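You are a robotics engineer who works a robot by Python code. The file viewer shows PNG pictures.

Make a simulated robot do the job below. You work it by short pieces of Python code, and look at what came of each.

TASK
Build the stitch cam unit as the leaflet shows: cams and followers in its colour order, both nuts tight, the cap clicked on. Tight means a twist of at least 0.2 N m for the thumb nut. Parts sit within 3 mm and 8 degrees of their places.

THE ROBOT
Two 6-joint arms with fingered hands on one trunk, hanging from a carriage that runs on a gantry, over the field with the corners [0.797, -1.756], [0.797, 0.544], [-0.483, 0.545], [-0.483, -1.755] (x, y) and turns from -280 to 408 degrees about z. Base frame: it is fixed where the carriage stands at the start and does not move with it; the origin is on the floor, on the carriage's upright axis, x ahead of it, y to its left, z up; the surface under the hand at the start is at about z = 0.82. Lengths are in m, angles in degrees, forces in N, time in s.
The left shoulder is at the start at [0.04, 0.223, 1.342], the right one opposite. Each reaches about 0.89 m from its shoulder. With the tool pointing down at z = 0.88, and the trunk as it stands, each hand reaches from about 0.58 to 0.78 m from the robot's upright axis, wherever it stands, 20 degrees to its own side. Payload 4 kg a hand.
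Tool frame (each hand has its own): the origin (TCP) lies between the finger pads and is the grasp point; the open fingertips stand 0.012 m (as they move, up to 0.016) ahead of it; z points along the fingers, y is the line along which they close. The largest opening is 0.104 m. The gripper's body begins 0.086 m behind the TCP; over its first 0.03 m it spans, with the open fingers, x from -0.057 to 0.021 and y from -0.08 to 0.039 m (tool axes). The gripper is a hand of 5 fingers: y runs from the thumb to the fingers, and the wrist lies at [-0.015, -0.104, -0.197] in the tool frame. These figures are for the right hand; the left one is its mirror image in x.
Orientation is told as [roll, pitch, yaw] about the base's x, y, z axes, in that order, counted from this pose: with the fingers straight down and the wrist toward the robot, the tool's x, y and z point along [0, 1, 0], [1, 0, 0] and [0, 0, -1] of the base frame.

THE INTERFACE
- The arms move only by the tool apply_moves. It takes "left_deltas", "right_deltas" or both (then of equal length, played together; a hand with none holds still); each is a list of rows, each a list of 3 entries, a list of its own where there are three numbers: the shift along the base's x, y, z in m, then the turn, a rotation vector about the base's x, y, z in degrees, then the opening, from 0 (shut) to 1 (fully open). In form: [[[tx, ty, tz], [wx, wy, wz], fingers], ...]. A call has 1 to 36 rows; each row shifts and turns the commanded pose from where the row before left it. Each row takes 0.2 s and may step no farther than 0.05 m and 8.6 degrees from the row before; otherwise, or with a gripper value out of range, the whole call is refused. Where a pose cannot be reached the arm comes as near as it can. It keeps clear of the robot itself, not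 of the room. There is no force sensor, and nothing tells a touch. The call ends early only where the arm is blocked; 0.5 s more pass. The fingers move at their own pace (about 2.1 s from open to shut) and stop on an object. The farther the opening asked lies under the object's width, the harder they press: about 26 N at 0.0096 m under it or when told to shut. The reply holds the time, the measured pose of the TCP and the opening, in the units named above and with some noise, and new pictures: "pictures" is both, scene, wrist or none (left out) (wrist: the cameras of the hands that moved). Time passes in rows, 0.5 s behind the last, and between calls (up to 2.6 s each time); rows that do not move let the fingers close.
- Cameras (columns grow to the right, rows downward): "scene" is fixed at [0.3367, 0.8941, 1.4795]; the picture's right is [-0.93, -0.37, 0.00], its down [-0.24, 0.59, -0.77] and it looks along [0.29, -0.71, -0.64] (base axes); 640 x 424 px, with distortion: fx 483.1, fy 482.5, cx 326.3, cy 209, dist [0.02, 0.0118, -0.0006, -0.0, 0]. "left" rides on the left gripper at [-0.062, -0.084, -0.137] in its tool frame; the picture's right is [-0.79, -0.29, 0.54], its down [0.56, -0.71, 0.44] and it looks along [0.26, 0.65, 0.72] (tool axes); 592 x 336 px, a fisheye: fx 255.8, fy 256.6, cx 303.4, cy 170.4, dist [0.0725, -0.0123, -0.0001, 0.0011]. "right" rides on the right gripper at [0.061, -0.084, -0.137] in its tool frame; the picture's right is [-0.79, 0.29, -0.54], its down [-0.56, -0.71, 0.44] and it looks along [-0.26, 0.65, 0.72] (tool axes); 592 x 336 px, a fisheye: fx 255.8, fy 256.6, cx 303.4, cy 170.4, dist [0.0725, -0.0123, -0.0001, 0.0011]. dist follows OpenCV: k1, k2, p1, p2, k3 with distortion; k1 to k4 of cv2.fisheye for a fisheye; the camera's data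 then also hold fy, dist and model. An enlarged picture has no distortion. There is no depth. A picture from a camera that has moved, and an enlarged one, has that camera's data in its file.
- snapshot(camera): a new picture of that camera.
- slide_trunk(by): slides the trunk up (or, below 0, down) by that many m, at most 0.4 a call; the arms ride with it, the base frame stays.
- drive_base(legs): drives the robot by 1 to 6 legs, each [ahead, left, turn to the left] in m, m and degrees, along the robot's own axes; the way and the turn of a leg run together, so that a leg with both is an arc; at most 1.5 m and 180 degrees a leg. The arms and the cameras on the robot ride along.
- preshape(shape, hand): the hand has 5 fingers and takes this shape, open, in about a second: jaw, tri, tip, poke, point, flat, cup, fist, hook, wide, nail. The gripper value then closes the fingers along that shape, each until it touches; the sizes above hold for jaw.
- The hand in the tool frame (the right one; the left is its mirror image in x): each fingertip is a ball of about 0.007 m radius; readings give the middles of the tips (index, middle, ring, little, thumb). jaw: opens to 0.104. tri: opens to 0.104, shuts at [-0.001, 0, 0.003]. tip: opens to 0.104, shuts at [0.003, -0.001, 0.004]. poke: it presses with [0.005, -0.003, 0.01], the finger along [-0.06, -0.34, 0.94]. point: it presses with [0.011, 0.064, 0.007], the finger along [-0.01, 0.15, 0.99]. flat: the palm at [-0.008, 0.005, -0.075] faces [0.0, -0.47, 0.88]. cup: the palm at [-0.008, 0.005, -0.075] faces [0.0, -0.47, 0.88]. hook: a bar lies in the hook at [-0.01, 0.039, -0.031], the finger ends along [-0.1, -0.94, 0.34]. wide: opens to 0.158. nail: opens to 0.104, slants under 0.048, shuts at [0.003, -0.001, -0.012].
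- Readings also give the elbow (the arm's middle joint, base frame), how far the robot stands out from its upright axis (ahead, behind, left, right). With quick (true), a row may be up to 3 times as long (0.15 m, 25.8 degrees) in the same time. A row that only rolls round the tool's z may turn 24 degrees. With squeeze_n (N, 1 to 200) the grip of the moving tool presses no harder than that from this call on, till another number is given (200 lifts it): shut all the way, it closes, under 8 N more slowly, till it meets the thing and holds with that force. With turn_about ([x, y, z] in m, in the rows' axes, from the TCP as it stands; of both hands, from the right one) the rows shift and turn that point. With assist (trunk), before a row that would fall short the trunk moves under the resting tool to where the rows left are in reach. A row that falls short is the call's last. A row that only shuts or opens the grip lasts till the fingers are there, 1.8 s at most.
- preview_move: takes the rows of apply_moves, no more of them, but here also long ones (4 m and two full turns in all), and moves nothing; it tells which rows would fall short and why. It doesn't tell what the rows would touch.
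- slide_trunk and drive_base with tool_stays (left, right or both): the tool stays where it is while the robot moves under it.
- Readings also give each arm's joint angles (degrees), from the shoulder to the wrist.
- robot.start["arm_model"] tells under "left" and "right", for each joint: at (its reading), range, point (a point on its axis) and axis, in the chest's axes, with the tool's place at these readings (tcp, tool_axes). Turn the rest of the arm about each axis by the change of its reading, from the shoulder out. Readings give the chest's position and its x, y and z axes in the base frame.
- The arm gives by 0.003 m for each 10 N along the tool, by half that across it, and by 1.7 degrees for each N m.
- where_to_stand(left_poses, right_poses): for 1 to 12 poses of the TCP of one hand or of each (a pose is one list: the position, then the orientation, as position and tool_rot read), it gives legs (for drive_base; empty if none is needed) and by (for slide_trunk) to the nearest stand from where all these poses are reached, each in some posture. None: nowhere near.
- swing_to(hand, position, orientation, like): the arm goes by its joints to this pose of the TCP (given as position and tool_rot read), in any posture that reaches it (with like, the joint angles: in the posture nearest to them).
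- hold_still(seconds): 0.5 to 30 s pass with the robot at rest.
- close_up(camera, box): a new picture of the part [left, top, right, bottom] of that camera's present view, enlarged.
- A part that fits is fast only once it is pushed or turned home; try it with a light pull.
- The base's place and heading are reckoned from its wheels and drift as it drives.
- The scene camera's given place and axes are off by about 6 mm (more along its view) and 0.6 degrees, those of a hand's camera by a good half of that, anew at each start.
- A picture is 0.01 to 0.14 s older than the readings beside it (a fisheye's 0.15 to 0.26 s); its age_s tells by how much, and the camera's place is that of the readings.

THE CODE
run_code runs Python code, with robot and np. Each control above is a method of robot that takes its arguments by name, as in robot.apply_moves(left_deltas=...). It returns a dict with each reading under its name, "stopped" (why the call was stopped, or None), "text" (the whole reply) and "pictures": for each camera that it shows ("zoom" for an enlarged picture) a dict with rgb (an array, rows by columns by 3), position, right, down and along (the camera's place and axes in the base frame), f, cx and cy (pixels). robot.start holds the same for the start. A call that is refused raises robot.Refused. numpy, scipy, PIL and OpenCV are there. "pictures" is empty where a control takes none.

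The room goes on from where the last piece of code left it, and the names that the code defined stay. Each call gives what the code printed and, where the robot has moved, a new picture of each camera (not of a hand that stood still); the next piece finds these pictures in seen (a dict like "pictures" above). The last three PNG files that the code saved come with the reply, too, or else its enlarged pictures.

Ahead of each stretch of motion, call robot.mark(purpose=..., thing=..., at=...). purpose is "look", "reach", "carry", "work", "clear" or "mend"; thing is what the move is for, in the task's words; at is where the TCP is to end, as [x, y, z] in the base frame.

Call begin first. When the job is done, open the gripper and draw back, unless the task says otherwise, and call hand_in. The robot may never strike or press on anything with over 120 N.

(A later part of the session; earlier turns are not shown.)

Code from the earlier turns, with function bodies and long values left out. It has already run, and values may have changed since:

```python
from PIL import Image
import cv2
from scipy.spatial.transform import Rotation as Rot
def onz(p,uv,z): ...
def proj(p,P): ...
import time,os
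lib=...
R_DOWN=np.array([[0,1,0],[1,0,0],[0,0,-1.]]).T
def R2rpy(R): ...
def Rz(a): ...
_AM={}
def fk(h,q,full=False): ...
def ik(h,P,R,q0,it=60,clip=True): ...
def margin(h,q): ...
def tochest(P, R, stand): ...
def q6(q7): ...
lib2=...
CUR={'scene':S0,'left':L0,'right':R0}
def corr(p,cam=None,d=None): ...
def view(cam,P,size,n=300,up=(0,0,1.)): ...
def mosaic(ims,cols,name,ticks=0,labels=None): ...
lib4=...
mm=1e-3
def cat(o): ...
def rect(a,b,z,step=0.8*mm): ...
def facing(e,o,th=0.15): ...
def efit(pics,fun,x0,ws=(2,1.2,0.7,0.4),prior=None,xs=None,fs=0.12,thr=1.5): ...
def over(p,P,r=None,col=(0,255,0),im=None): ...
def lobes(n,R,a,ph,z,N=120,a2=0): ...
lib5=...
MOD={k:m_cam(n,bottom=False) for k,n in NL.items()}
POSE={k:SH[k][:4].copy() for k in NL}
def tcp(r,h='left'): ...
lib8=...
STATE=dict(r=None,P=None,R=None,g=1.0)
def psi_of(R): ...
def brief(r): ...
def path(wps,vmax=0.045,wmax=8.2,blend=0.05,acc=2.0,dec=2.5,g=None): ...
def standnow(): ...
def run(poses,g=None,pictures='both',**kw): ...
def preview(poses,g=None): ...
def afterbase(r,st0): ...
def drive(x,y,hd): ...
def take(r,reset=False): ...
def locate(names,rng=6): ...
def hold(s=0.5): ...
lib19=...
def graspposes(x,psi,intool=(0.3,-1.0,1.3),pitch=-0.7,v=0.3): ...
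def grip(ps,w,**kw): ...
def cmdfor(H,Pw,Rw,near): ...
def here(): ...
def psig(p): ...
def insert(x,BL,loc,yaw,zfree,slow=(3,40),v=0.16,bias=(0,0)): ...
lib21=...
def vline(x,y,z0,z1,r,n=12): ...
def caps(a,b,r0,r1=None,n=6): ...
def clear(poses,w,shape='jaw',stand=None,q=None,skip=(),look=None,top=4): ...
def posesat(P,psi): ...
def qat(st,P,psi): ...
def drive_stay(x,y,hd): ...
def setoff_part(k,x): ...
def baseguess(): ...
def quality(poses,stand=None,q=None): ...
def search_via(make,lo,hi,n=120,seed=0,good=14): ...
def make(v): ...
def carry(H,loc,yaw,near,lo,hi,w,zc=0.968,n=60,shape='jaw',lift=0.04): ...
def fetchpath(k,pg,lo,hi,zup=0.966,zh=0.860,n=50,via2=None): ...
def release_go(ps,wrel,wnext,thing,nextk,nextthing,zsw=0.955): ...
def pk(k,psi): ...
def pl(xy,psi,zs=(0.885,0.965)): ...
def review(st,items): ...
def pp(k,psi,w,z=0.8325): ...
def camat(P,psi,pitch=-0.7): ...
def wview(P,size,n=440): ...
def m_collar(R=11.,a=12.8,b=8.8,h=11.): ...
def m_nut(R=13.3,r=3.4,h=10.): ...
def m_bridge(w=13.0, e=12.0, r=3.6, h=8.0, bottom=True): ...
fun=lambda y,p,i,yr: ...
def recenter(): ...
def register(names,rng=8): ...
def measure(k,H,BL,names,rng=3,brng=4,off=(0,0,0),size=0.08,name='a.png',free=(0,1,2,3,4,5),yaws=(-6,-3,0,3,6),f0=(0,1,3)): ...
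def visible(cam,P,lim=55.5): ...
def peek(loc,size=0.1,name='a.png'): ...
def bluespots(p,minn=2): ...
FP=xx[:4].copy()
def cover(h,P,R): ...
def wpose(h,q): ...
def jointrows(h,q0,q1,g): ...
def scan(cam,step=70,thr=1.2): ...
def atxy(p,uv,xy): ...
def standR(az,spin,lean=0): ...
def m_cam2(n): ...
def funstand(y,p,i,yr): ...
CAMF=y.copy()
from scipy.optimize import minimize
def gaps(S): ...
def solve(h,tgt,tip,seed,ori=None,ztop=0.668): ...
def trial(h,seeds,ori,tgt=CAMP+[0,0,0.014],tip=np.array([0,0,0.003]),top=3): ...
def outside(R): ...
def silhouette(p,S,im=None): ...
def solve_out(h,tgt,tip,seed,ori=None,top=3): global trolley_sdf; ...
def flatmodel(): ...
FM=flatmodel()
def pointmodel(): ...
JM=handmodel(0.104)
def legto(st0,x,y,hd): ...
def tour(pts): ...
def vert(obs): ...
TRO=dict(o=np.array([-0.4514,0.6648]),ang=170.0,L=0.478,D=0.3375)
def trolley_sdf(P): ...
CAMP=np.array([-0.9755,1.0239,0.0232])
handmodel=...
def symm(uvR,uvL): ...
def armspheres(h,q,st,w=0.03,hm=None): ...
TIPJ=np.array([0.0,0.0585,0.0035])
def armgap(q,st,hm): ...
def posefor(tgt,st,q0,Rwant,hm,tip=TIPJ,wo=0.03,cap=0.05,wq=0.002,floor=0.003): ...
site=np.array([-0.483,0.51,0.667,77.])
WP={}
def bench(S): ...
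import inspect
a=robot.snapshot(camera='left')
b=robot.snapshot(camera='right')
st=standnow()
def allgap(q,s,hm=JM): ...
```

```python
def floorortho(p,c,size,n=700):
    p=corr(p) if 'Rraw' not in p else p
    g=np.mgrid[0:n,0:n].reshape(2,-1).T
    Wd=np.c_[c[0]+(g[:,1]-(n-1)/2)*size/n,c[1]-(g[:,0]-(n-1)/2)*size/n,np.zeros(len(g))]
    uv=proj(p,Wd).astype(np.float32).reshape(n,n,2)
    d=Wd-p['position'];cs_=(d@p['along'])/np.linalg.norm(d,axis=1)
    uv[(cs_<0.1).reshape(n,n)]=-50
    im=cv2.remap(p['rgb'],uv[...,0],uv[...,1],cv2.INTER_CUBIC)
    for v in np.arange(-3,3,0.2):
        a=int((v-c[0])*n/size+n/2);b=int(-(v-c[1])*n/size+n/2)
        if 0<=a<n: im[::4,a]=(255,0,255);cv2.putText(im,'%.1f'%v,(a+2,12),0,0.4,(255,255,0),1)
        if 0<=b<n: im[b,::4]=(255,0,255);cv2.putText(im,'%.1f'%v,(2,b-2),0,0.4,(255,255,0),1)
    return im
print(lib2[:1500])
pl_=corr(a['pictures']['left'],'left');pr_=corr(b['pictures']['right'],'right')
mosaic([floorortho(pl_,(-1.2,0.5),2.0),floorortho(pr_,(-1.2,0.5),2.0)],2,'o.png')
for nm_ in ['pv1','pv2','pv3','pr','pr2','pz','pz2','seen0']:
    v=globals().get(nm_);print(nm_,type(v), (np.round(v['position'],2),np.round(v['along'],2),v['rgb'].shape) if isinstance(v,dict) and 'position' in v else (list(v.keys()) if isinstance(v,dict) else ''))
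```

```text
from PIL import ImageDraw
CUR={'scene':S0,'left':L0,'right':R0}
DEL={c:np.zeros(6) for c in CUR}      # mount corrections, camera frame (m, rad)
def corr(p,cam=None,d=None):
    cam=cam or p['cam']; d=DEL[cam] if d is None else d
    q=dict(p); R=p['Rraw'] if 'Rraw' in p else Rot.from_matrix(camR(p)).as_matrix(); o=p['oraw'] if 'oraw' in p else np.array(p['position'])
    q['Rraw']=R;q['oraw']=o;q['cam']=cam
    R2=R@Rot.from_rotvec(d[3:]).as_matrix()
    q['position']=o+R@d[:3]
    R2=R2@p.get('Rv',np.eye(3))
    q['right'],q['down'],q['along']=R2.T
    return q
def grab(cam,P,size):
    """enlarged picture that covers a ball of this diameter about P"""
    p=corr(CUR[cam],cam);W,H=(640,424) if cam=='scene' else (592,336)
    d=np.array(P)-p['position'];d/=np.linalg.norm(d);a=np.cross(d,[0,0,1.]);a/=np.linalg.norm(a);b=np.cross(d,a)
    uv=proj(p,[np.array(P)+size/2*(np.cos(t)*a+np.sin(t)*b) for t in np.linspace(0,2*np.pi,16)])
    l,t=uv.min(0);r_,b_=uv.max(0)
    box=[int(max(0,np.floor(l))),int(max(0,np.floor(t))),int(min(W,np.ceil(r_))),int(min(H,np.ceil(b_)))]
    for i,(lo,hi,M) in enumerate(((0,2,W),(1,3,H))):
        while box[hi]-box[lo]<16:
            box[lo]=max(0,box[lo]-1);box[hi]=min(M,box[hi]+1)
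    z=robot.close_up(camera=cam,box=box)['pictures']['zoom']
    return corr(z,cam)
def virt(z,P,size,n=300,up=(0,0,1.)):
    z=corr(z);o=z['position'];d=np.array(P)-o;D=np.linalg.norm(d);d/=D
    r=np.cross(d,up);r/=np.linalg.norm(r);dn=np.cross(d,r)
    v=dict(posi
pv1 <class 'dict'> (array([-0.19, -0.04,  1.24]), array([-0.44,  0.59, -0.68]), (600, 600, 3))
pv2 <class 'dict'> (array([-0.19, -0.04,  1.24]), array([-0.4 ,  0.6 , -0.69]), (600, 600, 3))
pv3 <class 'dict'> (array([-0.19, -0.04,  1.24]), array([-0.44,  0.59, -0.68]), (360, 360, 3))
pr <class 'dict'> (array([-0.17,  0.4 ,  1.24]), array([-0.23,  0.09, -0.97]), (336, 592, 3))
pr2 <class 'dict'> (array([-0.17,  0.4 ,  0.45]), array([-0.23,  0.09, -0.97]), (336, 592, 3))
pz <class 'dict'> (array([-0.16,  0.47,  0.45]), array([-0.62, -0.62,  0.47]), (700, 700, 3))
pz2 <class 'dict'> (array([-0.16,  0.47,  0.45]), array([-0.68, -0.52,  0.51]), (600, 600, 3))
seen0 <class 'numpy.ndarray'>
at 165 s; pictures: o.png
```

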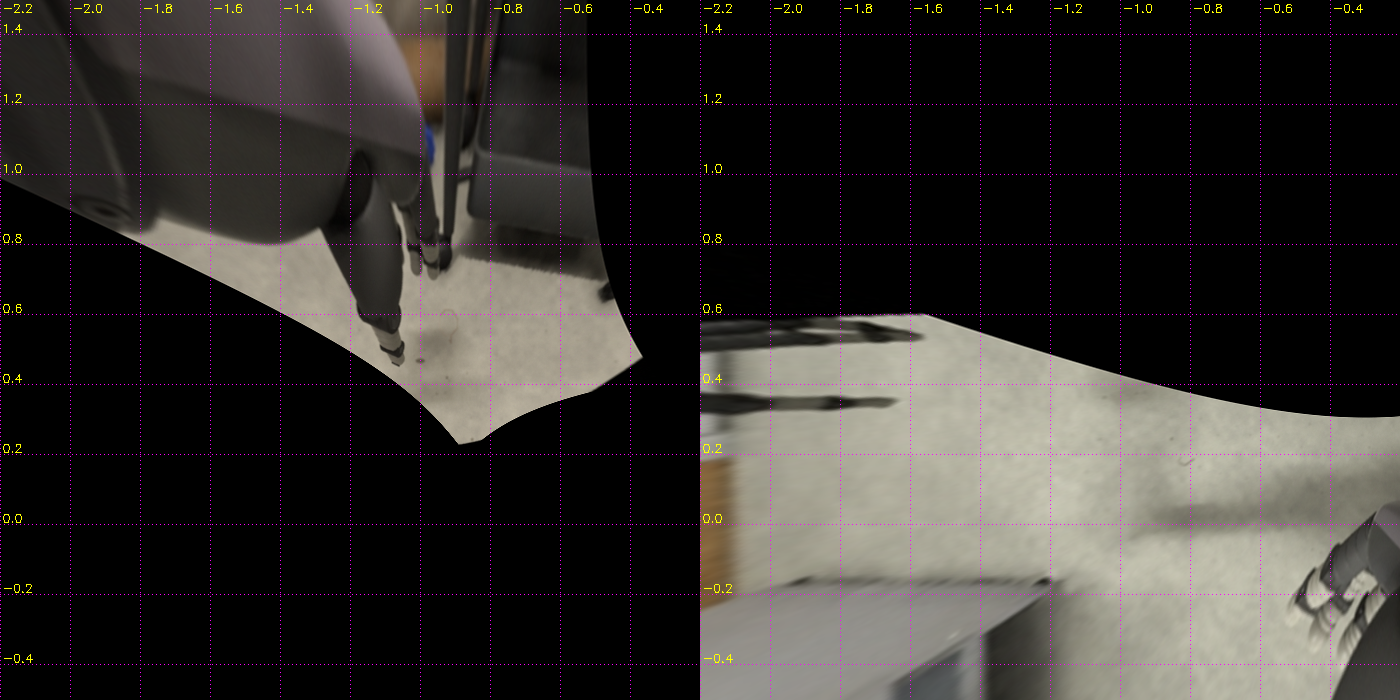

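```python
qL=q6(STATE['r']['left_joint angles']);qR=q6(STATE['r']['right_joint angles'])
for k in ('A2','B'):
    print(k)
    for t in np.linspace(0,1,11):
        q=qL+(WP[k]-qL)*t;g=allgap(q,st);print('  %.1f gap %.2f bench %.2f floor %.3f'%(t,g[0],g[2],g[3]),np.round(g[4],3))
for t in np.linspace(0,1,6):
    s=st+(np.array(site)-st)*t;S,P,R=armspheres('right',qR,s,w=0.104);print(np.round(s,2),np.round(P,3),{k:round(v,3) for k,v in gaps(S).items() if v<0.2})
for t in np.linspace(0.7,1,7):
    s=st+(np.array(site)-st)*t
    for k in ('A2','B'):
        S,P,R=armspheres('left',WP[k],s,hm=JM);print(k,np.round(s,2),np.round(P,3),{k:round(v,3) for k,v in gaps(S).items() if v<0.08})
```

```text
A2
  0.0 gap 0.21 bench 0.22 floor 0.195 [-0.974  0.458  0.207]
  0.1 gap 0.22 bench 0.22 floor 0.184 [-1.031  0.457  0.196]
  0.2 gap 0.26 bench 0.21 floor 0.176 [-1.082  0.45   0.192]
  0.3 gap 0.29 bench 0.21 floor 0.171 [-1.123  0.442  0.192]
  0.4 gap 0.32 bench 0.20 floor 0.169 [-1.153  0.431  0.193]
  0.5 gap 0.34 bench 0.20 floor 0.165 [-1.17   0.418  0.193]
  0.6 gap 0.36 bench 0.19 floor 0.158 [-1.177  0.401  0.186]
  0.7 gap 0.37 bench 0.18 floor 0.146 [-1.174  0.378  0.173]
  0.8 gap 0.39 bench 0.17 floor 0.131 [-1.165  0.344  0.153]
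  0.9 gap 0.42 bench 0.16 floor 0.115 [-1.153  0.298  0.13 ]
  1.0 gap 0.42 bench 0.15 floor 0.092 [-1.141  0.238  0.109]
B
  0.0 gap 0.21 bench 0.22 floor 0.195 [-0.974  0.458  0.207]
  0.1 gap 0.22 bench 0.22 floor 0.191 [-1.037  0.469  0.205]
  0.2 gap 0.24 bench 0.22 floor 0.192 [-1.091  0.474  0.211]
  0.3 gap 0.27 bench 0.22 floor 0.195 [-1.133  0.477  0.221]
  0.4 gap 0.29 bench 0.22 floor 0.199 [-1.159  0.477  0.23 ]
  0.5 gap 0.30 bench 0.22 floor 0.197 [-1.172  0.475  0.232]
  0.6 gap 0.31 bench 0.22 floor 0.187 [-1.172  0.469  0.223]
  0.7 gap 0.31 bench 0.22 floor 0.168 [-1.163  0.455  0.201]
  0.8 gap 0.32 bench 0.21 floor 0.140 [-1.15   0.429  0.168]
  0.9 gap 0.34 bench 0.20 floor 0.108 [-1.135  0.388  0.128]
  1.0 gap 0.37 bench 0.20 floor 0.074 [-1.122  0.33   0.087]
[-0.48  0.11  0.67 98.8 ] [-0.218  0.319  0.401] {}
[-0.48  0.19  0.67 94.44] [-0.204  0.379  0.401] {}
[-0.48  0.27  0.67 90.08] [-0.192  0.437  0.401] {}
[-0.48  0.35  0.67 85.72] [-0.181  0.495  0.401] {'trunk': np.float64(0.181)}
[-0.48  0.43  0.67 81.36] [-0.172  0.552  0.401] {'shoulder': np.float64(0.17), 'trunk': np.float64(0.102)}
[-0.48  0.51  0.67 77.  ] [-0.165  0.608  0.401] {'upper': np.float64(0.197), 'shoulder': np.float64(0.113), 'trunk': np.float64(0.023)}
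A2 [-0.48  0.39  0.67 83.54] [-1.088  0.689  0.109] {}
B [-0.48  0.39  0.67 83.54] [-1.046  0.773  0.087] {'cam': np.float64(0.075)}
A2 [-0.48  0.41  0.67 82.45] [-1.082  0.72   0.109] {}
B [-0.48  0.41  0.67 82.45] [-1.039  0.804  0.087] {'cam': np.float64(0.053)}
A2 [-0.48  0.43  0.67 81.36] [-1.077  0.752  0.109] {}
B [-0.48  0.43  0.67 81.36] [-1.031  0.834  0.087] {'cam': np.float64(0.036)}
A2 [-0.48  0.45  0.67 80.27] [-1.071  0.783  0.109] {}
B [-0.48  0.45  0.67 80.27] [-1.024  0.865  0.087] {'cam': np.float64(0.031)}
A2 [-0.48  0.47  0.67 79.18] [-1.065  0.814  0.109] {'trunk': np.float64(0.062)}
B [-0.48  0.47  0.67 79.18] [-1.016  0.895  0.087] {'cam': np.float64(0.039), 'trunk': np.float64(0.062)}
A2 [-0.48  0.49  0.67 78.09] [-1.058  0.845  0.109] {'shoulder': np.float64(0.065), 'cam': np.float64(0.078), 'trunk': np.float64(0.043)}
B [-0.48  0.49  0.67 78.09] [-1.008  0.925  0.087] {'shoulder': np.float64(0.065), 'cam': np.float64(0.057), 'trunk': np.float64(0.043)}
A2 [-0.48  0.51  0.67 77.  ] [-1.052  0.876  0.109] {'upper': np.float64(0.063), 'shoulder': np.float64(0.041), 'cam': np.float64(0.079), 'trunk': np.float64(0.023)}
B [-0.48  0.51  0.67 77.  ] [-1.     0.955  0.087] {'upper': np.float64(0.063), 'shoulder': np.float64(0.041), 'elbow': np.float64(0.065), 'fore': np.float64(0.061), 'trunk': np.float64(0.023)}
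at 165 s; pictures: none, as the robot has not moved
```

```python
def q7(q): q=list(map(float,q));return q[:2]+[0.]+q[2:]
st=standnow();P,R=wpose('left',WP['A2'])
robot.mark(purpose='mend',thing='blue cam',at=[-0.984,0.978,0.052])
r=robot.swing_to(hand='left',position=P.tolist(),orientation=R2rpy(R).tolist(),like=q7(WP['A2']))
print(r['text'][:400]);take(r,True);STATE['psi']=psi_of(STATE['R']);brief(r)
if np.abs(q6(r['left_joint angles'])-WP['A2']).max()<8:
    r=drive(-0.482,0.46,77);print(r['text'][:200])
    r=hold()
```

```text
clock: 167.5
left_position: [-1.1407, 0.2382, 0.1093]
left_tool_rot: [-2.5, 5.1, 90.3]
left_gripper_width: 0.0947
left_shape: jaw
left_fingertips: [[-0.0102, 0.0527, 0.004], [0.0102, 0.054, 0.0041], [0.0316, 0.0548, -0.0002], [0.054, 0.0513, -0.0162], [-0.0001, -0.0551, 0.0032]]
left_joint angles: [-37.2, 58.9, 0.0, 58.0, -41.7, 33.6, 89.9]
left_elbow: [-0.9824, -0.0108, 0.5072]
right_position: [-
t 167.5 stopped None pos [-1.1407, 0.2382, 0.1093] rot [-2.5, 5.1, 90.3] w 0.0947 q [-37.2, 58.9, 0.0, 58.0, -41.7, 33.6, 89.9] base [-0.4775, 0.1059, 98.8] chest z 0.6665
  tips [[-0.0102, 0.0527, 0.004], [0.0102, 0.054, 0.0041], [0.0316, 0.0548, -0.0002], [0.054, 0.0513, -0.0162], [-0.0001, -0.0551, 0.0032]]
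ride vs reading mm [-0.8 -2.8  0.7]
t 170.2 stopped None pos [-1.0338, 0.8275, 0.1089] rot [-2.5, 5.0, 68.5] w 0.0947 q [-37.2, 59.0, 0.0, 58.1, -41.7, 33.5, 90.0] base [-0.4648, 0.4637, 77.2] chest z 0.6668
  tips [[-0.0102, 0.0527, 0.004], [0.0102, 0.054, 0.0041], [0.0316, 0.0548, -0.0002], [0.054, 0.0513, -0.0162], [-0.0001, -0.0551, 0.0032]]
clock: 170.2
left_position: [-1.0338, 0.8275, 0.1089]
left_tool_rot: [-2.5, 5.0, 68.5]
left_gripper_width: 0.0947
left_shape: jaw
left_fingertips: [[-0.0102, 0.0527, 0.004], [0.0102, 0.054, 0.0041], [
t 170.7 stopped None pos [-1.0347, 0.8264, 0.1077] rot [-2.5, 5.0, 68.5] w 0.0947 q [-37.2, 59.0, 0.0, 58.1, -41.6, 33.5, 89.9] base [-0.4648, 0.4639, 77.2] chest z 0.6668
  tips [[-0.0102, 0.0527, 0.004], [0.0102, 0.054, 0.0041], [0.0316, 0.0548, -0.0002], [0.054, 0.0513, -0.0162], [-0.0001, -0.0551, 0.0032]]
  err mm [-0.1  1.7 -1.9]
at 171 s; pictures: scene, right, left
```

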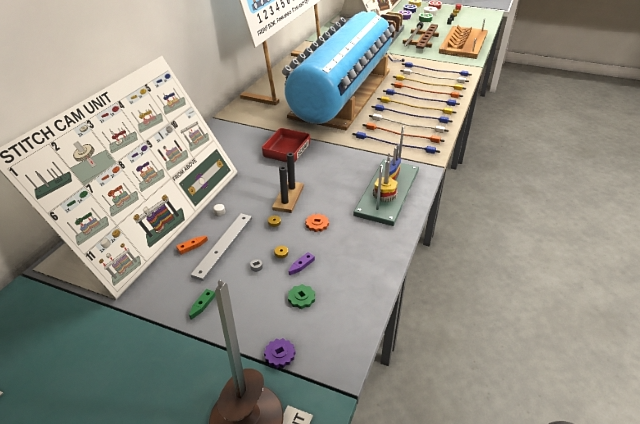

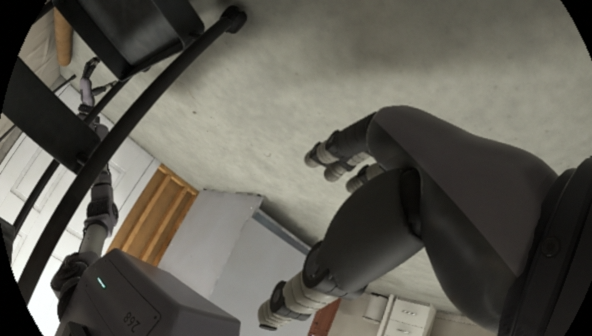

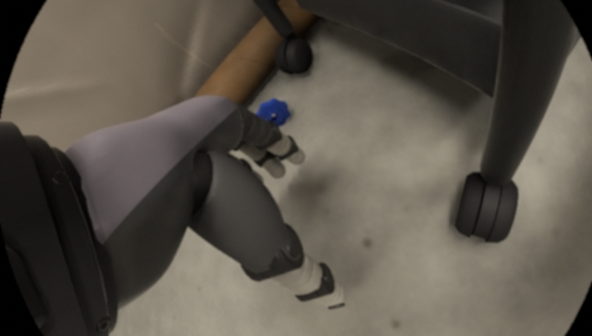

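```python
CUR['left']=robot.snapshot(camera='left')['pictures']['left'];CUR['right']=robot.snapshot(camera='right')['pictures']['right']
print(CAMF,CAMP)
pc=view('left',CAMP,0.11,500)
im=pc['rgb'].copy()
Pm,T=funstand(CAMF,pc,0,CAMF)
for u in proj(pc,Pm): cv2.circle(im,tuple(np.round(u).astype(int)),1,(0,255,0),-1)
def trolines(p,im):
    a_=np.radians(TRO['ang']);eu=np.array([np.cos(a_),np.sin(a_),0]);ev=np.array([np.sin(a_),-np.cos(a_),0]);o=np.r_[TRO['o'],0]
    for u in (0,TRO['L']):
        for v in (0,TRO['D']):
            P=o+u*eu+v*ev+np.linspace(0.0,0.8,60)[:,None]*[0,0,1.]
            d=P-p['position'];ok=(d@p['along'])/np.linalg.norm(d,axis=1)>0.1
            for w_ in proj(p,P[ok]): cv2.circle(im,tuple(np.round(w_*SC).astype(int)),1,(0,255,0),-1)
    return im
SC=2
pl_=corr(CUR['left'],'left');pr_=corr(CUR['right'],'right')
i1=trolines(pl_,cv2.resize(pl_['rgb'],None,fx=2,fy=2,interpolation=cv2.INTER_CUBIC));i2=trolines(pr_,cv2.resize(pr_['rgb'],None,fx=2,fy=2,interpolation=cv2.INTER_CUBIC))
mosaic([pc,im],2,'c.png');mosaic([i1,i2],1,'t.png')
print(lib4[lib4.find('def efit'):][:1500])
```

```text
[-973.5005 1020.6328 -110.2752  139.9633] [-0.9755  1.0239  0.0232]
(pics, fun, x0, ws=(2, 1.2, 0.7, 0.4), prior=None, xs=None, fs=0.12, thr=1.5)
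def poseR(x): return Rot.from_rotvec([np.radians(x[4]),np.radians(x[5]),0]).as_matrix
at 171 s; pictures: c.png, t.png
```

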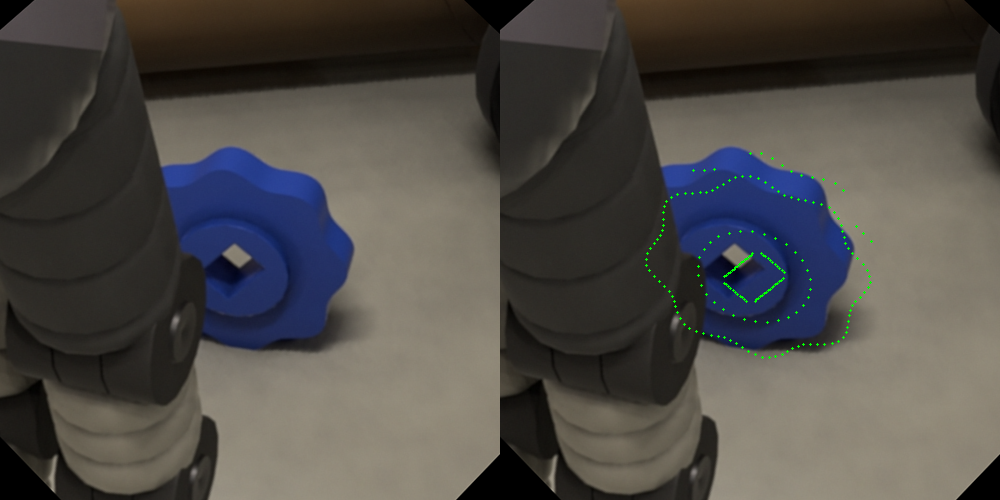

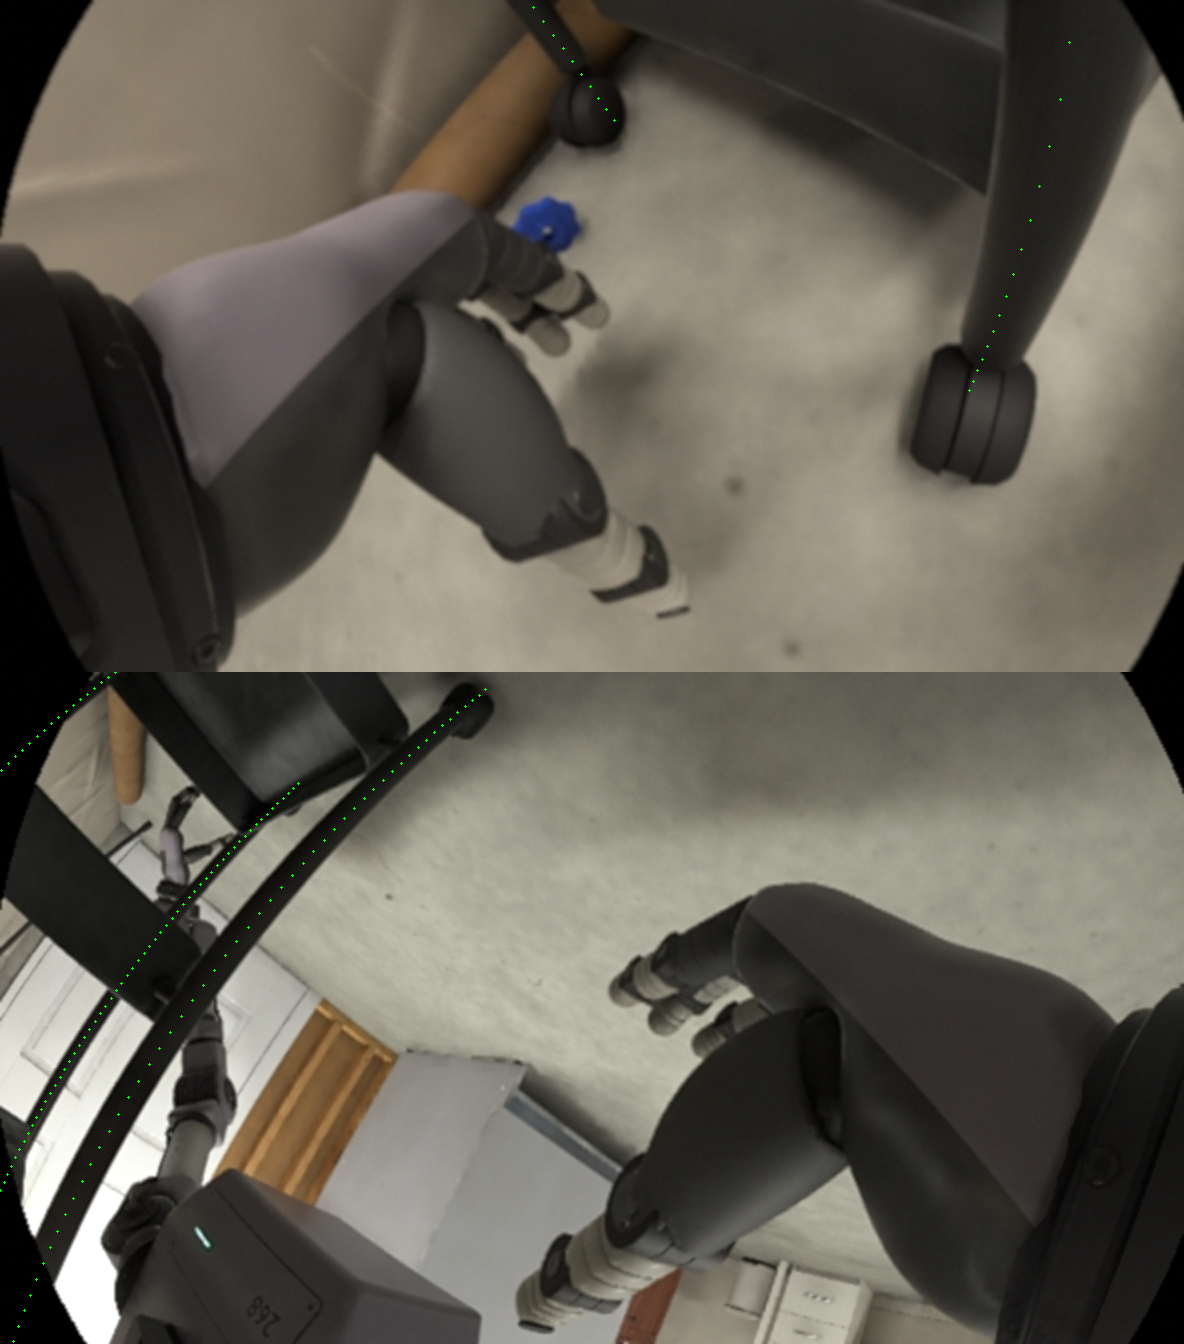

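```python
x0=np.array(CAMF,float)
Pm,T=funstand(x0,pc,0,x0)
def fs2(y,p,i,yr):
    P,T=funstand(y,p,i,yr);Pr_,_=funstand(yr,p,i,yr);uv=proj(p,Pr_);ok=uv[:,0]>200
    return P[ok],T[ok]
x0[:2]+=np.array([-3.5,4.0])
x,info,sd,res=efit([pc],fs2,x0,ws=(3,2,1.2,0.7,0.4,0.3));print(x,info,sd)
mosaic([over(pc,funstand(x,pc,0,x)[0])],1,'c.png')
CAMF2=x;CAMP2=np.r_[x[:2]*mm,0.0232];nrm2=-np.array([np.cos(np.radians(x[2])),np.sin(np.radians(x[2])),0]);print(CAMP2,nrm2)
def posefor2(tgt,st0,q0,hm,tip,Rwant,wo=0.002,floor=0.002,tg=0.012,extra=None,q5min=12,q3min=14):
    rg=_AM['left']['rng'];q0=np.array(q0,float)
    def S_(v): return np.array([-0.482,v[7],0.667,v[8]*57.3])
    def cons(v):
        g,z,P,R,S=armgap(v[:6]*57.3,S_(v),hm);t=trolley_sdf(S['trunk'][:,:3])-S['trunk'][:,3]
        return np.r_[g-v[6],z-floor,0.04-v[6],t-tg,extra(R) if extra else 1]*10
    def eq(v): s=S_(v);P,R=fk('left',v[:6]*57.3);return (Rz(s[3])@(P+R@tip)+s[:3]-tgt)*10
    def obj(v):
        R=Rz(v[8]*57.3)@fk('left',v[:6]*57.3)[1];e=Rot.from_matrix(R@Rwant.T).as_rotvec()
        return 10*(-v[6]+wo*e@e+0.0005*np.sum((v[:6]-q0/57.3)**2))
    b=[((lo+3)/57.3,(hi-3)/57.3) for lo,hi in rg]+[(-0.1,0.2),(0.4,0.543),(0.9,2)];b[4]=(q5min/57.3,b[4][1]);b[2]=(q3min/57.3,b[2][1])
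    s=minimize(obj,np.r_[q0/57.3,0,st0[1],st0[3]/57.3],method='SLSQP',bounds=b,constraints=[dict(type='ineq',fun=cons),dict(type='eq',fun=eq)],options=dict(maxiter=100))
    q=s.x[:6]*57.3;g,z,P,R,S=armgap(q,S_(s.x),hm);G_=gaps(S);G_.pop('trunk')
    return q,S_(s.x),g.min(),R,np.abs(eq(s.x)).max()/10,{k:round(float(v),3) for k,v in G_.items() if v<g.min()+0.004}
RC=wpose('left',WP['C'])[1];RC=Rz(site[3])@fk('left',WP['C'])[1]
t0=time.time()
for d in (0.0,0.015,0.028,0.04,0.055,0.07):
    q,s_,g,R,e,G_=posefor2(np.r_[(CAMP2+nrm2*d)[:2],0.017],site,WP['C'],JM,TIPJ,RC)
    print('d %.3f'%d,np.round(q),np.round(s_,3),'gap %.3f err %.4f'%(g,e),np.round(R2rpy(R)),G_)
print(time.time()-t0)
```

```text
[-978.0043 1023.3847 -110.5035  140.0714] [(0.71, 0.081)] [0.0488 0.0322 0.3065 0.2076]
[-0.978   1.0234  0.0232] [ 0.3503  0.9367 -0.    ]
d 0.000 [-16.  42.  50. -83.  18. 129.] [-0.482  0.522  0.667 75.599] gap 0.023 err 0.0000 [-0.  2. 92.] {'shoulder': 0.025, 'fore': 0.023, 'cam': 0.023}
d 0.015 [-15.  41.  50. -85.  16. 129.] [-0.482  0.522  0.667 75.28 ] gap 0.012 err 0.0000 [ 2.  1. 92.] {'fore': 0.012, 'cam': 0.012}
d 0.028 [-14.  40.  50. -91.  13. 126.] [-0.482  0.522  0.667 75.045] gap 0.003 err 0.0000 [ 8. -1. 87.] {'fore': 0.003, 'cam': 0.003}
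d 0.040 [-12.  39.  49. -92.  12. 134.] [-0.482  0.522  0.667 75.095] gap -0.007 err 0.0000 [ 4. -2. 93.] {'fore': -0.007, 'cam': -0.004}
d 0.055 [ -9.  38.  47. -92.  12. 134.] [-0.482  0.522  0.667 75.536] gap -0.019 err 0.0000 [ 2. -3. 96.] {'fore': -0.019}
d 0.070 [ -4.  36.  44. -94.  12. 119.] [-0.482  0.521  0.667 77.179] gap -0.032 err 0.0000 [11. -4. 86.] {'fore': -0.032}
1.8958306312561035
at 171 s; pictures: c.png
```

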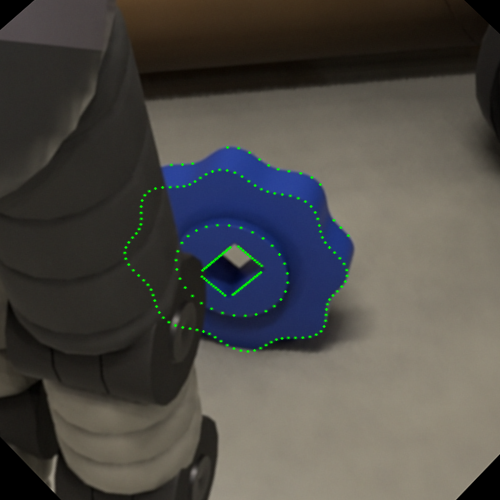

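```python
HM2=handmodel(0.03)
for lim in (20,35,50):
  for tgt_,nm_ in ((CAMP2+[0,0,0.012],'top'),(CAMP2+[0,0,0.008]+0.01*np.cross([0,0,1],nrm2),'left')):
    ex=lambda R:np.array([R[:,1]@nrm2-np.cos(np.radians(lim))])
    q,s_,g,R,e,G_=posefor2(tgt_,site,WP['C'],HM2,np.array([0,0,0.003]),RC,extra=ex,wo=0.0005,q5min=5)
    print(lim,nm_,np.round(q),np.round(s_,3),'gap %.3f err %.4f'%(g,e),np.round(R2rpy(R)),G_)
print(FM.keys() if isinstance(FM,dict) else FM)
```

```text
20 top [ -10.   40.   52. -114.    5.  143.] [-0.482  0.521  0.667 77.064] gap -0.005 err 0.0000 [16. -9. 88.] {'fore': -0.005, 'cam': -0.005}
20 left [  -6.   38.   50. -124.    5.  147.] [-0.482  0.521  0.667 79.16 ] gap -0.011 err 0.0000 [19. -9. 87.] {'fore': -0.011}
35 top [  -9.   40.   51. -114.    5.  161.] [-0.482  0.521  0.667 77.913] gap -0.002 err 0.0000 [  3. -11. 103.] {'fore': -0.002, 'cam': -0.002}
35 left [  -4.   38.   49. -127.    5.  167.] [-0.482  0.522  0.667 80.344] gap -0.007 err 0.0000 [  7. -13. 102.] {'fore': -0.007}
50 top [ -10.   40.   49. -102.    5.  169.] [-0.482  0.521  0.667 77.248] gap 0.001 err 0.0000 [-11.  -8. 119.] {'fore': 0.001}
50 left [  -5.   38.   46. -109.    5.  169.] [-0.482  0.521  0.667 79.339] gap -0.004 err 0.0000 [ -8. -10. 119.] {'fore': -0.004}
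dict_keys(['barrel', 'cam', 'palm', 'thumb', 'fingers'])
at 171 s; pictures: none, as the robot has not moved
```

```python
site2=np.array([-0.482,0.513,0.667,76.5])
def tipat(d,z,lat=0): return np.r_[(CAMP2+nrm2*d+lat*np.cross([0,0,1],nrm2))[:2],z]
q=WP['C'];W2={}
for k,(d,z) in dict(hover=(0.008,0.066),behind=(0.015,0.040),pulled=(-0.008,0.040),rake=(0.008,0.0085),rake2=(-0.03,0.0085),rake3=(-0.08,0.0085)).items():
    q,g,R,e,nm_=posefor(tipat(d,z),site2,q,Rz(80)@R_DOWN,JM,wo=0.05,floor=0.0005)
    W2[k]=(q,R);S,P,R=armspheres('left',q,site2,hm=JM)
    print(k,np.round(q),'gap %.3f %s err %.4f'%(g,nm_,e),np.round(P,3),np.round(R2rpy(R),1),'trunk %.3f'%gaps(S)['trunk'])
qL=q6(STATE['r']['left_joint angles'])
for t in np.linspace(0,1,11):
    q=qL+(W2['hover'][0]-qL)*t;g=allgap(q,site2);print('  %.1f armgap %.3f floor %.3f'%(t,g[6],g[3]),np.round(g[4],3))
```

```text
hover [-18.  47.  54. -72.  25. 114.] gap 0.036 shoulder err 0.0000 [-0.985  0.973  0.07 ] [ 0.3  0.3 80. ] trunk 0.020
behind [-14.  43.  51. -80.  20. 118.] gap 0.024 fore err 0.0000 [-0.979  0.979  0.043] [ 3.4 -0.3 84. ] trunk 0.020
pulled [-16.  45.  50. -72.  24. 111.] gap 0.036 shoulder err 0.0000 [-0.99   0.958  0.045] [ 1.   1.7 81.1] trunk 0.020
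rake [-10.  40.  44. -81.  20. 115.] gap 0.010 fore err 0.0000 [-0.979  0.973  0.014] [ 3.4  1.9 86.1] trunk 0.020
rake2 [-15.  42.  45. -75.  24. 110.] gap 0.036 fore err 0.0000 [-0.995  0.938  0.017] [ 1.7  4.7 83.1] trunk 0.020
rake3 [-22.  43.  47. -58.  26.  96.] gap 0.036 shoulder err 0.0000 [-1.015  0.891  0.016] [ 0.1  4.3 80.8] trunk 0.020
  0.0 armgap 0.036 floor 0.093 [-1.049  0.885  0.11 ]
  0.1 armgap 0.036 floor 0.088 [-1.044  0.892  0.105]
  0.2 armgap 0.036 floor 0.084 [-1.039  0.899  0.1  ]
  0.3 armgap 0.036 floor 0.079 [-1.033  0.906  0.095]
  0.4 armgap 0.036 floor 0.075 [-1.028  0.914  0.09 ]
  0.5 armgap 0.036 floor 0.071 [-1.021  0.923  0.086]
  0.6 armgap 0.036 floor 0.068 [-1.015  0.932  0.082]
  0.7 armgap 0.036 floor 0.065 [-1.008  0.942  0.079]
  0.8 armgap 0.036 floor 0.062 [-1.001  0.952  0.075]
  0.9 armgap 0.036 floor 0.060 [-0.993  0.962  0.072]
  1.0 armgap 0.036 floor 0.058 [-0.985  0.973  0.07 ]
at 171 s; pictures: none, as the robot has not moved
```

```python
def drive(x,y,hd):
    st0=standnow();c=STATE['r']['robot x, y, heading']
    r=robot.drive_base(legs=[legto(np.array([c[0],c[1],0,c[2]]),x,y,hd)]);print(r['text'].split('clock')[0]);afterbase(r,st0);return r
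robot.mark(purpose='mend',thing='blue cam',at=[-0.985,0.973,0.07])
r=drive(-0.481,0.511,76.5)
st=standnow();print(st)
def jposes(q0,q1,n,ease=True):
    t=np.linspace(0,1,n+1)[1:]
    if ease: t=t*t*(3-2*t)*0.7+0.3*t
    out=[];ps0=STATE['psi']
    for a_ in t:
        P,R=wpose('left',q0+(q1-q0)*a_);p=psi_of(R);ps0=(p-ps0+180)%360-180+ps0;out.append((P,R,ps0))
    return out
if not r['stopped'] and np.hypot(st[0]-site2[0],st[1]-site2[1])<0.008:
    qh,g,R,e,nm_=posefor(tipat(0.008,0.066),st,W2['hover'][0],Rz(82)@R_DOWN,JM,wo=0.05,floor=0.0005);print(np.round(qh),g,nm_)
    q0=ik('left',*tochest(STATE['P'],STATE['R'],st),q6(r['left_joint angles']))[0]
    ps=jposes(q0,qh,8);preview(ps,1.0)
    r=run(ps,1.0);r=hold()
```

```text
ride vs reading mm [1.  1.3 1. ]
t 172.3 stopped None pos [-1.0444, 0.8785, 0.1089] rot [-2.5, 5.1, 67.8] w 0.0947 q [-37.2, 59.0, 0.0, 58.1, -41.7, 33.6, 90.0] base [-0.4807, 0.5076, 76.2] chest z 0.6671
  tips [[-0.0102, 0.0527, 0.004], [0.0102, 0.054, 0.0041], [0.0316, 0.0548, -0.0002], [0.054, 0.0513, -0.0162], [-0.0001, -0.0551, 0.0032]]
[-0.4803  0.5052  0.6671 76.2   ]
[-18.  47.  55. -76.  22. 120.] 0.041654180305243996 fore
every row is in reach
left fingertips at the last pose, as now bent (base frame): [[-0.968, 1.024, 0.065], [-0.987, 1.027, 0.065], [-1.008, 1.029, 0.069], [-1.031, 1.029, 0.085], [-0.989, 0.918, 0.065]]
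t 174.3 stopped None pos [-0.9826, 0.9707, 0.0695] rot [0.6, -0.4, 83.6] w 0.0976 q [-18.0, 47.3, 0.0, 55.3, -74.8, 21.8, 119.6] base [-0.4807, 0.5075, 76.2] chest z 0.6671
  tips [[-0.0115, 0.0566, 0.0026], [0.0103, 0.0598, 0.0042], [0.0306, 0.0596, 0.0019], [0.0553, 0.0548, -0.018], [-0.0001, -0.0595, 0.0009]]
  err mm [-0.9 -2.   0.5] deg [-0.07 -0.13  0.01]
t 174.8 stopped None pos [-0.9827, 0.9704, 0.0695] rot [0.6, -0.5, 83.6] w 0.0976 q [-18.1, 47.3, 0.0, 55.3, -74.7, 21.8, 119.4] base [-0.4807, 0.5075, 76.2] chest z 0.6671
  tips [[-0.0115, 0.0566, 0.0026], [0.0103, 0.0598, 0.0042], [0.0306, 0.0596, 0.0019], [0.0553, 0.0548, -0.018], [-0.0001, -0.0595, 0.0009]]
  err mm [-1.  -2.3  0.5]
at 175 s; pictures: scene, right, left
```

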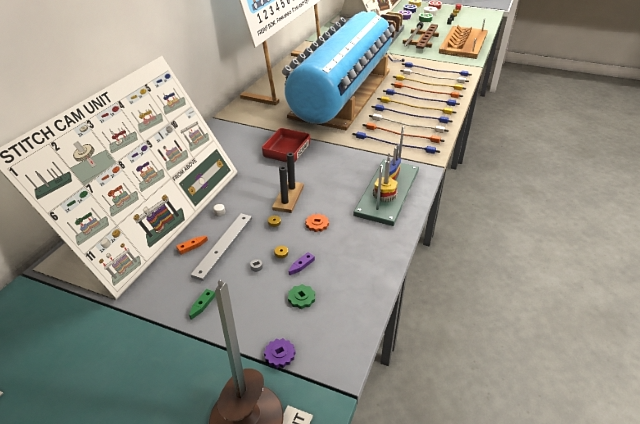

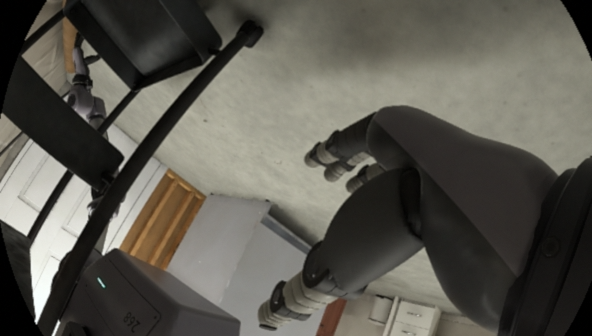

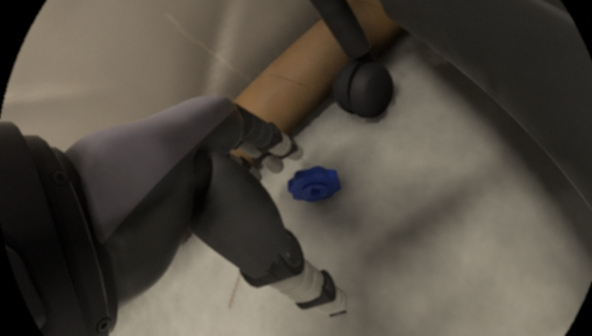

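```python
CUR['left']=robot.snapshot(camera='left')['pictures']['left'];CUR['right']=robot.snapshot(camera='right')['pictures']['right']
pc=view('left',CAMP2+[0,0,0.01],0.11,600)
def funstand5(y,p,i,yr):
    P,T=funstand(y[:4],p,i,yr[:4]);return P+[0,0,y[4]*mm],T
x,info,sd,res=efit([pc],funstand5,np.r_[CAMF2,0],ws=(4,3,2,1.2,0.7,0.4,0.3));print(x,info,sd)
im=over(pc,funstand5(x,pc,0,x)[0])
Pt,Rt=tcp(STATE['r']);tw=np.array(STATE['r']['left_fingertips'])@Rt.T+Pt
im=over(pc,tw,col=(255,0,0),im=im)
C3=np.r_[x[:2]*mm,0.0232+x[4]*mm]
print('tips d,lat,z mm',np.round(np.c_[(tw-C3)@nrm2,(tw-C3)@np.cross([0,0,1],nrm2),tw[:,2]-x[4]*mm]/mm,1))
st=standnow();S,P,R=armspheres('left',q6(STATE['r']['left_joint angles']),st,hm=JM);print({k:round(float(v),3) for k,v in gaps(S).items()})
pv_=view('right',(-0.9,0.72,0.35),0.9,600)
mosaic([im,pv_['rgb'],silhouette(pv_,S)],3,'c.png')
```

```text
[-976.9801 1021.1639 -110.0393  139.7588    1.2594] [(0.83, 0.057)] [0.0518 0.1407 0.0886 0.1538 0.1698]
tips d,lat,z mm [[   8.2   -9.8   66. ]
 [   6.    12.2   64.7]
 [   0.8   31.8   67.2]
 [ -10.    54.3   87.3]
 [-107.2  -27.    66.8]]
{'upper': 0.064, 'shoulder': 0.042, 'elbow': 0.061, 'fore': 0.043, 'wrist': 0.076, 'barrel': 0.092, 'cam': 0.06, 'palm': 0.103, 'thumb': 0.106, 'fingers': 0.074, 'trunk': 0.027}
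at 178 s; pictures: c.png
```

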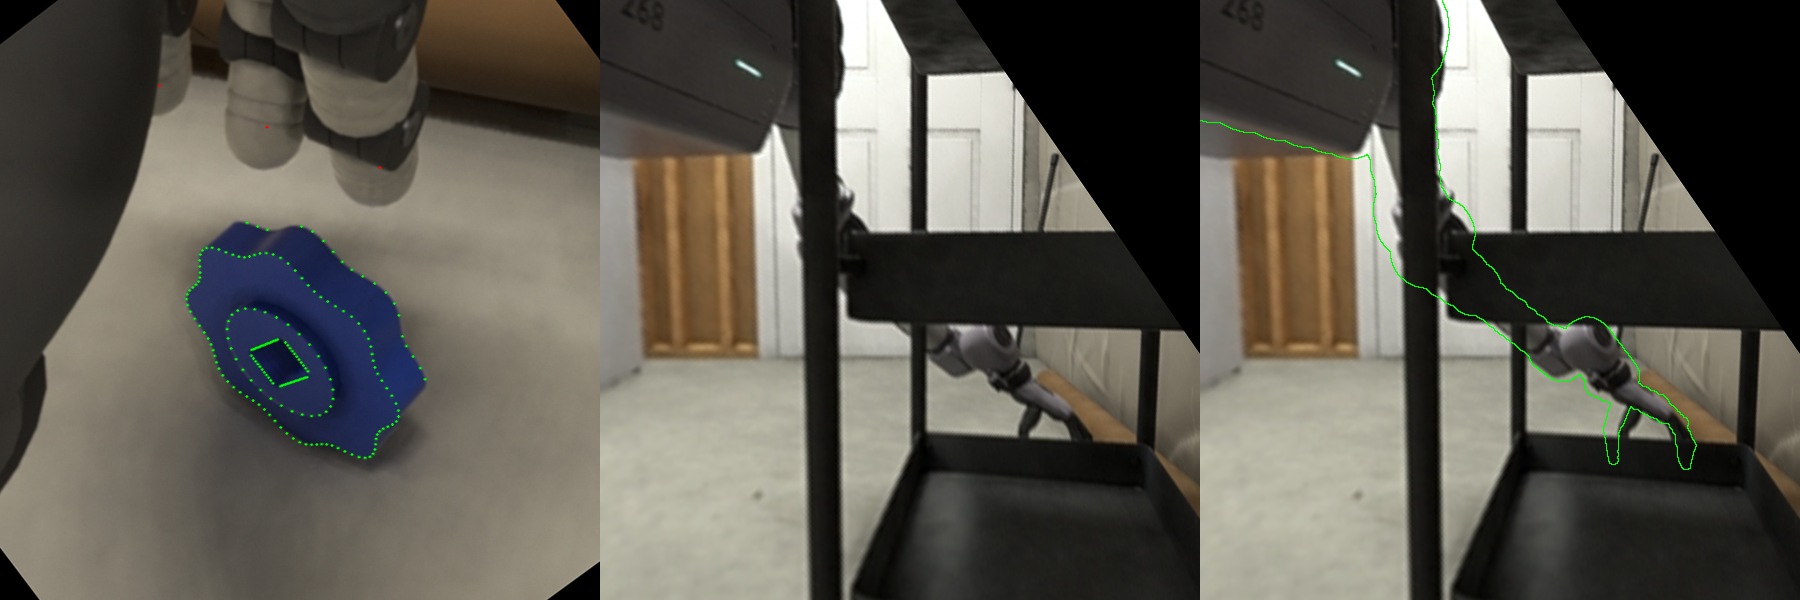

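```python
CAMP2=C3.copy();CAMP2[2]=0.0232;FLZ=0.0013
nrm2=-np.array([np.cos(np.radians(x[2])),np.sin(np.radians(x[2])),0])
def pathgap(ps,hm=JM):
    s=standnow();q=q6(STATE['r']['left_joint angles']);out=[]
    for P,R,_ in ps:
        q2,e=ik('left',*tochest(P,R,s),q,clip=False);dq=np.abs(q2-q).max();q=q2;g=allgap(q,s,hm);out.append([g[6],g[3],margin('left',q),q[4],dq,e])
    out=np.array(out);print('rows',len(ps),'gap %.3f floor %.4f margin %.0f |q5| %.0f dq %.0f err %.4f'%(*out[:,:3].min(0),np.abs(out[:,3]).min(),*out[:,4:].max(0)),np.round(q));return out
P0_=STATE['P'].copy();tl0=np.degrees(Rot.from_matrix(STATE['R']@(Rz(STATE['psi'])@R_DOWN).T).as_rotvec());p_=STATE['psi']
ps=path([(P0_+nrm2*0.009+[0,0,-0.005],p_,1,tl0),(P0_+nrm2*0.009+[0,0,-0.025],p_,1,tl0),(P0_-nrm2*0.012+[0,0,-0.025],p_,0.5,tl0)],vmax=0.008,blend=0.003,acc=1,dec=1)
o=pathgap(ps)
if o[:,0].min()>0.015:
    robot.mark(purpose='mend',thing='blue cam',at=ps[-1][0].tolist())
    r=run(ps,1.0);r=hold()
    mosaic([view('left',CAMP2-nrm2*0.02-[0,0,0.01],0.14,600)],1,'c.png')
```

```text
rows 10 gap 0.021 floor 0.0328 margin 46 |q5| 22 dq 3 err 0.0000 [-16.  44.  50. -69.  22. 109.]
t 180.1 stopped None pos [-0.9862, 0.9615, 0.0432] rot [0.6, -0.5, 83.6] w 0.0976 q [-15.5, 43.4, 0.0, 49.4, -68.6, 22.2, 108.2] base [-0.4807, 0.5075, 76.2] chest z 0.6671
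  tips [[-0.0115, 0.0566, 0.0026], [0.0103, 0.0598, 0.0042], [0.0306, 0.0596, 0.0019], [0.0553, 0.0548, -0.018], [-0.0001, -0.0595, 0.0009]]
  err mm [-0.4  0.1 -0.8] deg [ 0.03 -0.14  0.01]
t 180.6 stopped None pos [-0.9863, 0.9614, 0.0432] rot [0.6, -0.5, 83.6] w 0.0976 q [-15.5, 43.4, 0.0, 49.4, -68.6, 22.2, 108.2] base [-0.4807, 0.5075, 76.2] chest z 0.6671
  tips [[-0.0115, 0.0566, 0.0026], [0.0103, 0.0598, 0.0042], [0.0306, 0.0596, 0.0019], [0.0553, 0.0548, -0.018], [-0.0001, -0.0595, 0.0009]]
  err mm [-0.5 -0.  -0.8]
at 181 s; pictures: scene, left, c.png
```

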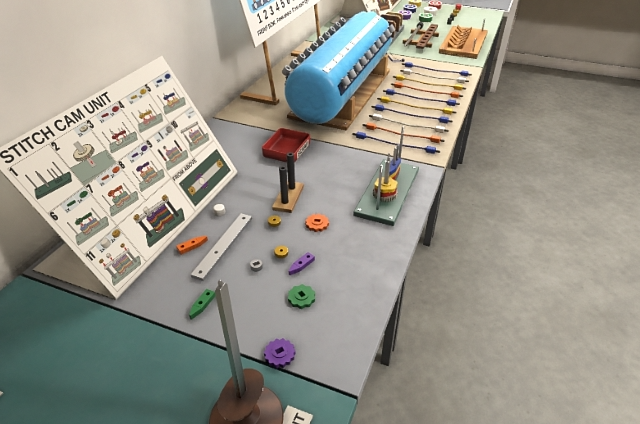

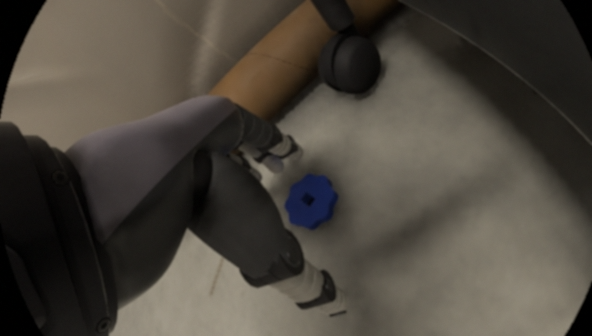

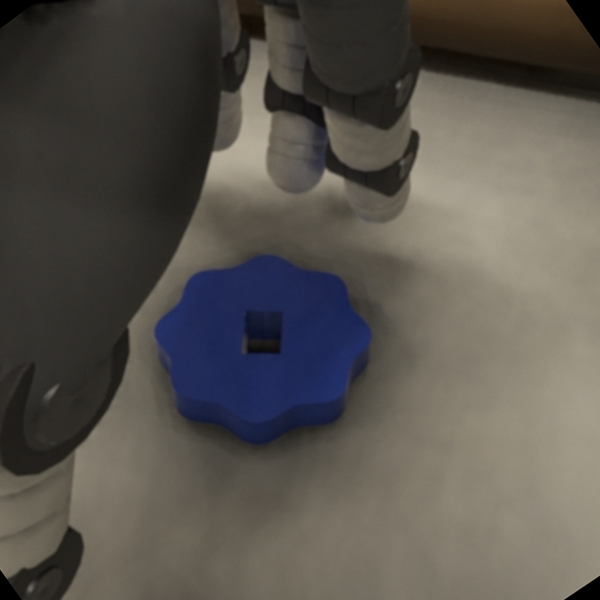

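```python
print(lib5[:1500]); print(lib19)
def m_camdown(n):
    top=cat([rect(12.8*mm,8.8*mm,0,0.8*mm),lobes(n,25*mm,2.95*mm,0,0,96)]);bot=lobes(n,25*mm,2.95*mm,0,-8.5*mm,64)
    return lambda o:cat([top,facing(bot,o,0.6)])
MOD['bluedown']=m_camdown(8)
pc=view('left',CAMP2-nrm2*0.03-[0,0,0.012],0.09,600)
c0=onz(pc,[300,300],0.012)
```

```text
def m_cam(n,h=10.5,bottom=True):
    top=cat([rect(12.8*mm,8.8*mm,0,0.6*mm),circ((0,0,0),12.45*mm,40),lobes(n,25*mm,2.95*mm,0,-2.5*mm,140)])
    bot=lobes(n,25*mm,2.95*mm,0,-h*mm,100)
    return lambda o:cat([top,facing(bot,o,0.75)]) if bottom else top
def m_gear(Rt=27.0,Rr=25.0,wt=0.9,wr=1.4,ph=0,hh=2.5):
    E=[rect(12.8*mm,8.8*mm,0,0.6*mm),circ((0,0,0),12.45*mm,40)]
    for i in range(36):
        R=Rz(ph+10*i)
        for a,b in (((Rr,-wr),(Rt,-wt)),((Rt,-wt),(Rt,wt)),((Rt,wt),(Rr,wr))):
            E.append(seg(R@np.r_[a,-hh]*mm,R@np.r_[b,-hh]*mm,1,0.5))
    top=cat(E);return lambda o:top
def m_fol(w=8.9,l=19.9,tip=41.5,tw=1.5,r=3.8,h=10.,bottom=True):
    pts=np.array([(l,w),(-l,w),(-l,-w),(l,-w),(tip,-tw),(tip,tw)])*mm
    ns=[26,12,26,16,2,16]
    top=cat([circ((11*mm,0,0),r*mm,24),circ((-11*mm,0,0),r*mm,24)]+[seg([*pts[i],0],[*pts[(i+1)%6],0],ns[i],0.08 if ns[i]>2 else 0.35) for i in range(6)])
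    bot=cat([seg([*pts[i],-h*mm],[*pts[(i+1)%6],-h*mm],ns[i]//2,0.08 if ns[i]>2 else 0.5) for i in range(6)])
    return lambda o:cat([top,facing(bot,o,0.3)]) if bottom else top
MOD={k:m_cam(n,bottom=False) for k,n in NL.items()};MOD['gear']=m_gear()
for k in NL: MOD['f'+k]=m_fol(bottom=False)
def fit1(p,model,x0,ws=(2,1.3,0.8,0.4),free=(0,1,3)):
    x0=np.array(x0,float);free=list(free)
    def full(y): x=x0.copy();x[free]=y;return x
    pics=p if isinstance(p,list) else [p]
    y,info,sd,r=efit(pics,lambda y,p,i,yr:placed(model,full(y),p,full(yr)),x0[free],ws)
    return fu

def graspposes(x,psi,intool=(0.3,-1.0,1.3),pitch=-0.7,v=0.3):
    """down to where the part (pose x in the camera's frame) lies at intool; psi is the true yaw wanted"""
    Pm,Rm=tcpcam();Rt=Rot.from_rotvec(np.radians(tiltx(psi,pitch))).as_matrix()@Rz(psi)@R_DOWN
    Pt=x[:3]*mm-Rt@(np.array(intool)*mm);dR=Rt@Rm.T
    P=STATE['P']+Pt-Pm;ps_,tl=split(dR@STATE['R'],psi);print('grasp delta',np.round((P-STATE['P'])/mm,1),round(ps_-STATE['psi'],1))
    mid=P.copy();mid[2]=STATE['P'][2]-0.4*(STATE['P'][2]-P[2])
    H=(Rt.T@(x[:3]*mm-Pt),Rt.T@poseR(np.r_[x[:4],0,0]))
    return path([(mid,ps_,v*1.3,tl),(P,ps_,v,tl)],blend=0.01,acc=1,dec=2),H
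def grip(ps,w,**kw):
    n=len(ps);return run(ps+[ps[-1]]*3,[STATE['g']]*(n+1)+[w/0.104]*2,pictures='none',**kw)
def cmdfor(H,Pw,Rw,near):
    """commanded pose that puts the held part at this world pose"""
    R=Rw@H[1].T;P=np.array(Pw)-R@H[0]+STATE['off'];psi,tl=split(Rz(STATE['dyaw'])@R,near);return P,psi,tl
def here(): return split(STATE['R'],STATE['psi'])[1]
at 183 s; pictures: 665_zoom.png
```

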